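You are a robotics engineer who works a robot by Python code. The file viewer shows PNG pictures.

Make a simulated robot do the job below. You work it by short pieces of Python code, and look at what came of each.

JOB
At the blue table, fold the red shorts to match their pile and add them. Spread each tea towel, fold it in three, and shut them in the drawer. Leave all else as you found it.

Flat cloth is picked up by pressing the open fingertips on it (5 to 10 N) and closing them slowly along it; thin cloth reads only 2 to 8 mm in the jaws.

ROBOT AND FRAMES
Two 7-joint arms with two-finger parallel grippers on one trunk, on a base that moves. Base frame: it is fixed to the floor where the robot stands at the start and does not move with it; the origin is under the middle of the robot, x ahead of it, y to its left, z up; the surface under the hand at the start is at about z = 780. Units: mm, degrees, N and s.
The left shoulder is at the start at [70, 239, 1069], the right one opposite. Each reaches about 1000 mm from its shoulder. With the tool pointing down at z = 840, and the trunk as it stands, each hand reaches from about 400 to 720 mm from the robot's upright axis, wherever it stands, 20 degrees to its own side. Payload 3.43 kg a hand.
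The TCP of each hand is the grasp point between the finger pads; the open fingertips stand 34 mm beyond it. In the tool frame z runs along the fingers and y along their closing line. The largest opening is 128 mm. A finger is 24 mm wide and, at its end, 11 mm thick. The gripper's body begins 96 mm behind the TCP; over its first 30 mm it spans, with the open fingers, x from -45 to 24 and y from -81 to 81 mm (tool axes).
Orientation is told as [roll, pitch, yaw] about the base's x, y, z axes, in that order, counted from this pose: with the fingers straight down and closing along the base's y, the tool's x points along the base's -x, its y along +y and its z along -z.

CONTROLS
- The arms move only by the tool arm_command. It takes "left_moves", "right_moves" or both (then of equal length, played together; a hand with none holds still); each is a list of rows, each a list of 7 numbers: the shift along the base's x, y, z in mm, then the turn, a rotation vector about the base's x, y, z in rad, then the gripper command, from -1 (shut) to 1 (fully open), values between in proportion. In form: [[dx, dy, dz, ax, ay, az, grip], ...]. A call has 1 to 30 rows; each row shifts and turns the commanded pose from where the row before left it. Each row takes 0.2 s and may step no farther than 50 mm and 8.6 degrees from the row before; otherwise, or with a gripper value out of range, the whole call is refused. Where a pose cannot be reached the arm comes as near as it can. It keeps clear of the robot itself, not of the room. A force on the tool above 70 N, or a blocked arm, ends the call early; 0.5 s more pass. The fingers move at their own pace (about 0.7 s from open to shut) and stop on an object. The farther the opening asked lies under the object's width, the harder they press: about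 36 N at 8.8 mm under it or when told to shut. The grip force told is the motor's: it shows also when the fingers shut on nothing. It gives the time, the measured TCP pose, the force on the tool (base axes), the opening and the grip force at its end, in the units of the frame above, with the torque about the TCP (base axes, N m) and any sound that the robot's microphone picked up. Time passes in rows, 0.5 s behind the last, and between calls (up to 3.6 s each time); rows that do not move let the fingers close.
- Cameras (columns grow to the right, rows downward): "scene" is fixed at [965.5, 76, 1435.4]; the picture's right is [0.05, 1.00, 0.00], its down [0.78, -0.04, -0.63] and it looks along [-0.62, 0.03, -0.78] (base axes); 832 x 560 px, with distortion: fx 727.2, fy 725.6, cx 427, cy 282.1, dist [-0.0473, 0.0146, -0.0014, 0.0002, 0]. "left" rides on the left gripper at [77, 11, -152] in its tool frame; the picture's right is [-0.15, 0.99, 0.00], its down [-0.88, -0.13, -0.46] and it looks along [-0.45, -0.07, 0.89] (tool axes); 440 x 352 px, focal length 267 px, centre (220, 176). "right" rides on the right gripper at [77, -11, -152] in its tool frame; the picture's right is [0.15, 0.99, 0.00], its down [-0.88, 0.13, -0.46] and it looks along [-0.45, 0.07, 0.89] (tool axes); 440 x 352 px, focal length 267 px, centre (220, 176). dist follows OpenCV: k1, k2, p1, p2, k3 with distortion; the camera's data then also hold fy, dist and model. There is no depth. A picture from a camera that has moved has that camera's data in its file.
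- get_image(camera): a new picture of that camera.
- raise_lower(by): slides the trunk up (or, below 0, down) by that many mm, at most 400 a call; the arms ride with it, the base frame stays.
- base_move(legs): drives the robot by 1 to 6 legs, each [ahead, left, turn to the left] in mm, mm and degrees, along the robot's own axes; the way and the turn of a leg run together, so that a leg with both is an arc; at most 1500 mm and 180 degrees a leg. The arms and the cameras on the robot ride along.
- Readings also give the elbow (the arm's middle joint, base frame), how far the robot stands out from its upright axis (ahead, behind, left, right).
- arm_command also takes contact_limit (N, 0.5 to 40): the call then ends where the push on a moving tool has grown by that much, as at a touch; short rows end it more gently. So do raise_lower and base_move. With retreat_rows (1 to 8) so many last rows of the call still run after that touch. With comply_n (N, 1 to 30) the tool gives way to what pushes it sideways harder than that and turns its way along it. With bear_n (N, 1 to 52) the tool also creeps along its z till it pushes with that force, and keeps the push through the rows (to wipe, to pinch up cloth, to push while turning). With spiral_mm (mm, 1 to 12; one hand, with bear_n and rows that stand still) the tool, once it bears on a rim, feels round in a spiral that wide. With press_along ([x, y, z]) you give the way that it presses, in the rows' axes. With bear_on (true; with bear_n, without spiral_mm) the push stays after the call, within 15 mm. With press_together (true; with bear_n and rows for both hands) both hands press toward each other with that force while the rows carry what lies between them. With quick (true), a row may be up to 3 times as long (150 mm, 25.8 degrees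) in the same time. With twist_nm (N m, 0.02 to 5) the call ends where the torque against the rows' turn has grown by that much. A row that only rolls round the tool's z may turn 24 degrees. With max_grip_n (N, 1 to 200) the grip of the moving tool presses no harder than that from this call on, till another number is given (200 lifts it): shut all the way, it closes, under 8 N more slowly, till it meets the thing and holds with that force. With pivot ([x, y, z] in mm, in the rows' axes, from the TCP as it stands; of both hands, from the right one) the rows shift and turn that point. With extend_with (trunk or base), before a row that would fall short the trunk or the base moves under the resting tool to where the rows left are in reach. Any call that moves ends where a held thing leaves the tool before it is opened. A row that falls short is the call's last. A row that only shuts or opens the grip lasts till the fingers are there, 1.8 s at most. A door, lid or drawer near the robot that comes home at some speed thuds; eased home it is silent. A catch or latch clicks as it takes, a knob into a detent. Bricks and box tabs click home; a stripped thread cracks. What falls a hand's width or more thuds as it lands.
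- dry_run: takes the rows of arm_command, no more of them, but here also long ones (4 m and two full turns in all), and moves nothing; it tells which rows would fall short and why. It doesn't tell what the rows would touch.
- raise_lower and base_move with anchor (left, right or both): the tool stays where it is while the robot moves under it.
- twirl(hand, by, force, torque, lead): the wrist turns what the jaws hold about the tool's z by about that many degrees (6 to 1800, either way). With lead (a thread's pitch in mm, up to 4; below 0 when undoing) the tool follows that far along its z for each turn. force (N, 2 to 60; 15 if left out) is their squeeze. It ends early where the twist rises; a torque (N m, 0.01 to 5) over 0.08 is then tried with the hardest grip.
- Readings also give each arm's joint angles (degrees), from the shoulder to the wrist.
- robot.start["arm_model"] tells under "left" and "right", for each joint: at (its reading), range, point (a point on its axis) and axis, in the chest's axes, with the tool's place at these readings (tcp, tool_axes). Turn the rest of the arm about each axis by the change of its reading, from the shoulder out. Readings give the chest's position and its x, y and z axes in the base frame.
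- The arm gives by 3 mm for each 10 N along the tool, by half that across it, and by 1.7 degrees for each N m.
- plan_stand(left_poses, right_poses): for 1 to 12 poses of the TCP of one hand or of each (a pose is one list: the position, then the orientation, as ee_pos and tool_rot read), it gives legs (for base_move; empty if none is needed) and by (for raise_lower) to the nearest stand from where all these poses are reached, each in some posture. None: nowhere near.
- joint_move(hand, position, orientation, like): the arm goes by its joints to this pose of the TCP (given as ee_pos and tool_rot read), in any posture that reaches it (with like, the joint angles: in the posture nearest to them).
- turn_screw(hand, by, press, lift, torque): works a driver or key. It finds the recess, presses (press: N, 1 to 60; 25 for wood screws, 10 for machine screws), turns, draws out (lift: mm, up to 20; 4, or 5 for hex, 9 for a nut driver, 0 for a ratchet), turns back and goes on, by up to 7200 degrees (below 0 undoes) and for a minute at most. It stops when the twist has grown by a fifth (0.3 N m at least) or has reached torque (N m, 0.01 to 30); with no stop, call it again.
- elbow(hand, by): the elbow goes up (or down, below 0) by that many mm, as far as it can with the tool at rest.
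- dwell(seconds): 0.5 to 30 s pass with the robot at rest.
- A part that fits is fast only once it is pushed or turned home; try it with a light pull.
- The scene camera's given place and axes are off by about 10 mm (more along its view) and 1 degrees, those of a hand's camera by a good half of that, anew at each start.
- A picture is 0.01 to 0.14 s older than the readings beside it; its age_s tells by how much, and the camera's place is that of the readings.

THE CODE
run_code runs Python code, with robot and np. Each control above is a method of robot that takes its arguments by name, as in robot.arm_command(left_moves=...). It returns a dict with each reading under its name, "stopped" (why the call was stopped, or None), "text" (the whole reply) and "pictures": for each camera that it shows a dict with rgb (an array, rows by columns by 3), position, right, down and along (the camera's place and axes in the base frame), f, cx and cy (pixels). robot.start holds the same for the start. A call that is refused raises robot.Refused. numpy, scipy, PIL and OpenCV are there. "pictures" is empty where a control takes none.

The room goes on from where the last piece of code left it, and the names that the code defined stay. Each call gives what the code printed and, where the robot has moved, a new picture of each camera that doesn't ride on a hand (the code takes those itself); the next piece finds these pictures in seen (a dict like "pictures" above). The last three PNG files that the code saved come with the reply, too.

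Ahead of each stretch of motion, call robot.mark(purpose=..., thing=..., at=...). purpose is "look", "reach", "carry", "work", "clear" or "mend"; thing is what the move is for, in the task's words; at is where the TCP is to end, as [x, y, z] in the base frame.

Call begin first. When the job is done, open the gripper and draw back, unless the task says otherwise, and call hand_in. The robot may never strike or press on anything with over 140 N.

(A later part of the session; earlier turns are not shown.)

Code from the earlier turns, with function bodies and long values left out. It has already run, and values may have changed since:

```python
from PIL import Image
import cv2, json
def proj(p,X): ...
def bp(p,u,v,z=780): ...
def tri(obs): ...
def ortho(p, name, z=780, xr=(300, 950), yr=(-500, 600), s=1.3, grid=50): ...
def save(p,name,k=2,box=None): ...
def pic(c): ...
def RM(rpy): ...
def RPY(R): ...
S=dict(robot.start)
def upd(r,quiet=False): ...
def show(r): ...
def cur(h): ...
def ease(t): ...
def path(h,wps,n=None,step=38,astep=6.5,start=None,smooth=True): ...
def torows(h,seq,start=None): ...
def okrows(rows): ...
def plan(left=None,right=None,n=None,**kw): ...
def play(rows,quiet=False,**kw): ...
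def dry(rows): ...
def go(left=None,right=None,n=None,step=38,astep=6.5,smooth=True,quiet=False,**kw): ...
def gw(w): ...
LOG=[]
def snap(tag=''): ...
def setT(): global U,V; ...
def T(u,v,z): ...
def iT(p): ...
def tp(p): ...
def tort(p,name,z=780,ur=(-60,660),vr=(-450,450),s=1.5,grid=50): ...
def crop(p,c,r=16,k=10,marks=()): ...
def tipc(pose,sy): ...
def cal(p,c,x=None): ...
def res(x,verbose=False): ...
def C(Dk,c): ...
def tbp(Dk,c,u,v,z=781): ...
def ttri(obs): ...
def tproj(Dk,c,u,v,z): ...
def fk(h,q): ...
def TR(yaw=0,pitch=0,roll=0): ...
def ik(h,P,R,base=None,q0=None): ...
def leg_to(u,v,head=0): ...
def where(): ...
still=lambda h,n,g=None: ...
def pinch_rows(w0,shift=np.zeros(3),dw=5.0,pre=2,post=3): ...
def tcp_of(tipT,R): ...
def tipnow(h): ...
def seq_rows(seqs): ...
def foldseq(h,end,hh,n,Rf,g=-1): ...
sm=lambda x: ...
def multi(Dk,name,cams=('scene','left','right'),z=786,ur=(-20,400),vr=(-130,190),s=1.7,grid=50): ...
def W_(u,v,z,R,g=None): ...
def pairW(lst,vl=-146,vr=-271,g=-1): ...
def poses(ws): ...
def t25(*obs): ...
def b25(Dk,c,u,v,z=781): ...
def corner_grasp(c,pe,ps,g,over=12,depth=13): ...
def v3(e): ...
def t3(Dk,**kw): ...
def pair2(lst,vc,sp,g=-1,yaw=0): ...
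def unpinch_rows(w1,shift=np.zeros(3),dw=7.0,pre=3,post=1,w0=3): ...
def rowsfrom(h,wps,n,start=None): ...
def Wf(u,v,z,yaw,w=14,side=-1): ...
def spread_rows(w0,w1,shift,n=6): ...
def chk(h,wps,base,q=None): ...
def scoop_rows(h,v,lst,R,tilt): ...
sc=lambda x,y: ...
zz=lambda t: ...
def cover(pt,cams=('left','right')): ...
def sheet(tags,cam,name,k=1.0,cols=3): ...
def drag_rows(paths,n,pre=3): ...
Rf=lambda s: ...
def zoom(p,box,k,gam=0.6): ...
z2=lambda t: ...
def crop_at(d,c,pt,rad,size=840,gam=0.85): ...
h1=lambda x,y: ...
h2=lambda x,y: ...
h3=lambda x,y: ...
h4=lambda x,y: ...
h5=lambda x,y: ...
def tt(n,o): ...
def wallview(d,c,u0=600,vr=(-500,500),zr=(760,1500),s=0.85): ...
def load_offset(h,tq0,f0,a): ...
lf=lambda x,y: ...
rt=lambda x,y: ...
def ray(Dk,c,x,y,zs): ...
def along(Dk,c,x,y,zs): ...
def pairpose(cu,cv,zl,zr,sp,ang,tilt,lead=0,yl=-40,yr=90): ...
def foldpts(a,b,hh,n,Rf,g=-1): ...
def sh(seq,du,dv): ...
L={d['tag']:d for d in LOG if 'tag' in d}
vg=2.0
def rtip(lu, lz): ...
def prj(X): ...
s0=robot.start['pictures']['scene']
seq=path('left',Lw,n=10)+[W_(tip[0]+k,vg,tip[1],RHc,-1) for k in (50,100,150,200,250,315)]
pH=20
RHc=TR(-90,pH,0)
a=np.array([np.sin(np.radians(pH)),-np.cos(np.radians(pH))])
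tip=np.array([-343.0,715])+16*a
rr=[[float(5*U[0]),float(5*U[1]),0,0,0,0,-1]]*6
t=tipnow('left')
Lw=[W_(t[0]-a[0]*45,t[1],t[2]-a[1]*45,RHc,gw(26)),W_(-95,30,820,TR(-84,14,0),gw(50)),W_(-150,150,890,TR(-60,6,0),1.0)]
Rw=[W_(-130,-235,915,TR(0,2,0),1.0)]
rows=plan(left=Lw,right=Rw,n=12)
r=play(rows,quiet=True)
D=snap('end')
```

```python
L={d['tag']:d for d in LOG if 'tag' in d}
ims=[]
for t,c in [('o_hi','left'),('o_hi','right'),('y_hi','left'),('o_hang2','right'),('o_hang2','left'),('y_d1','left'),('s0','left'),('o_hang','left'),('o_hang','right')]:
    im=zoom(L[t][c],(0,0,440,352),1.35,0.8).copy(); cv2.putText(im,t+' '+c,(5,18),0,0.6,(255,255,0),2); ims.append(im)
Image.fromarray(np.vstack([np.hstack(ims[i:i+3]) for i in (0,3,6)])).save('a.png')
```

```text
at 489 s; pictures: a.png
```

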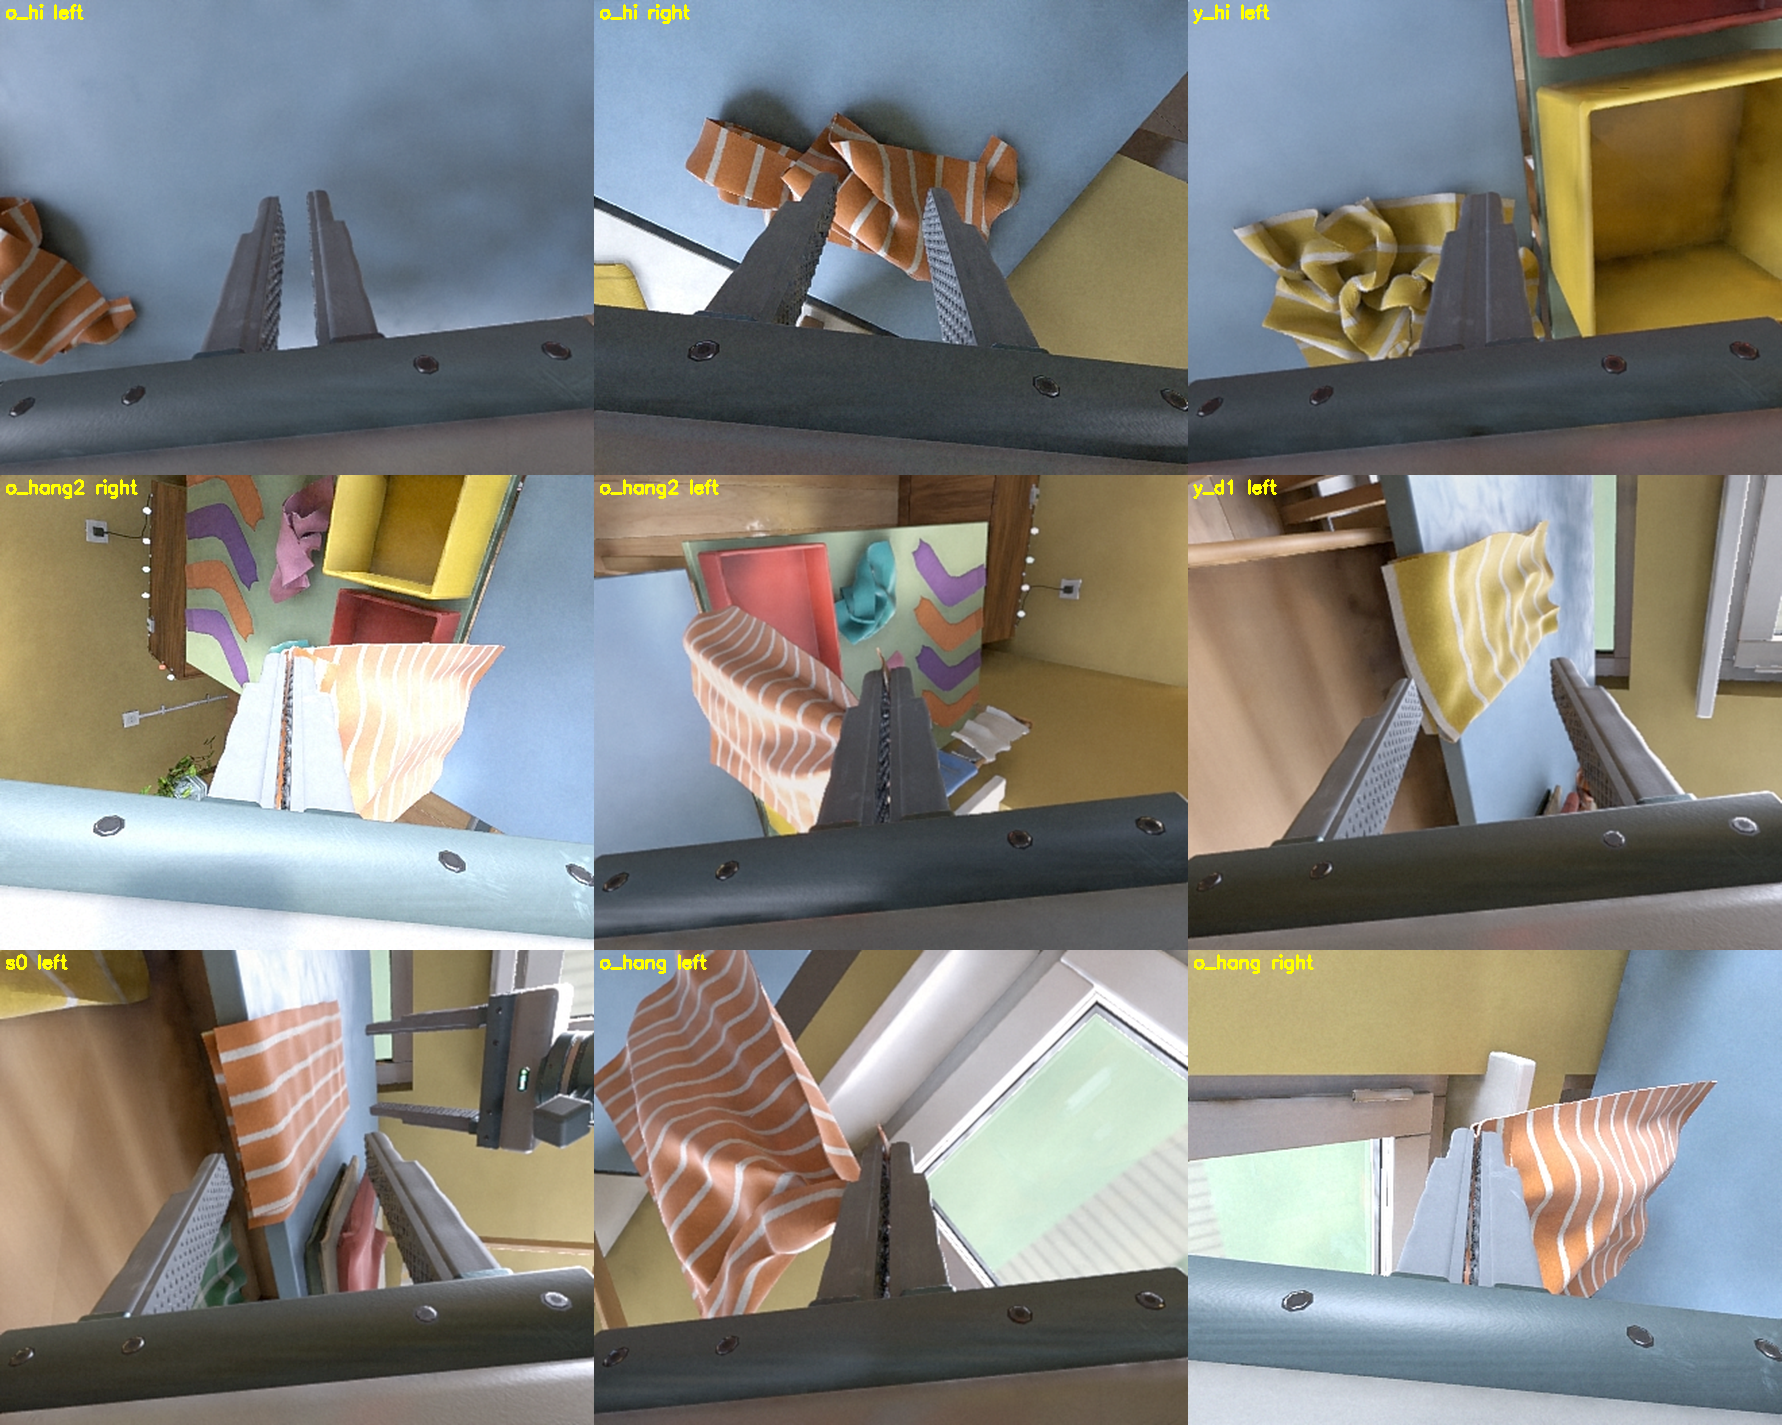

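Request:
hand_in()

```text
Handed in.
```

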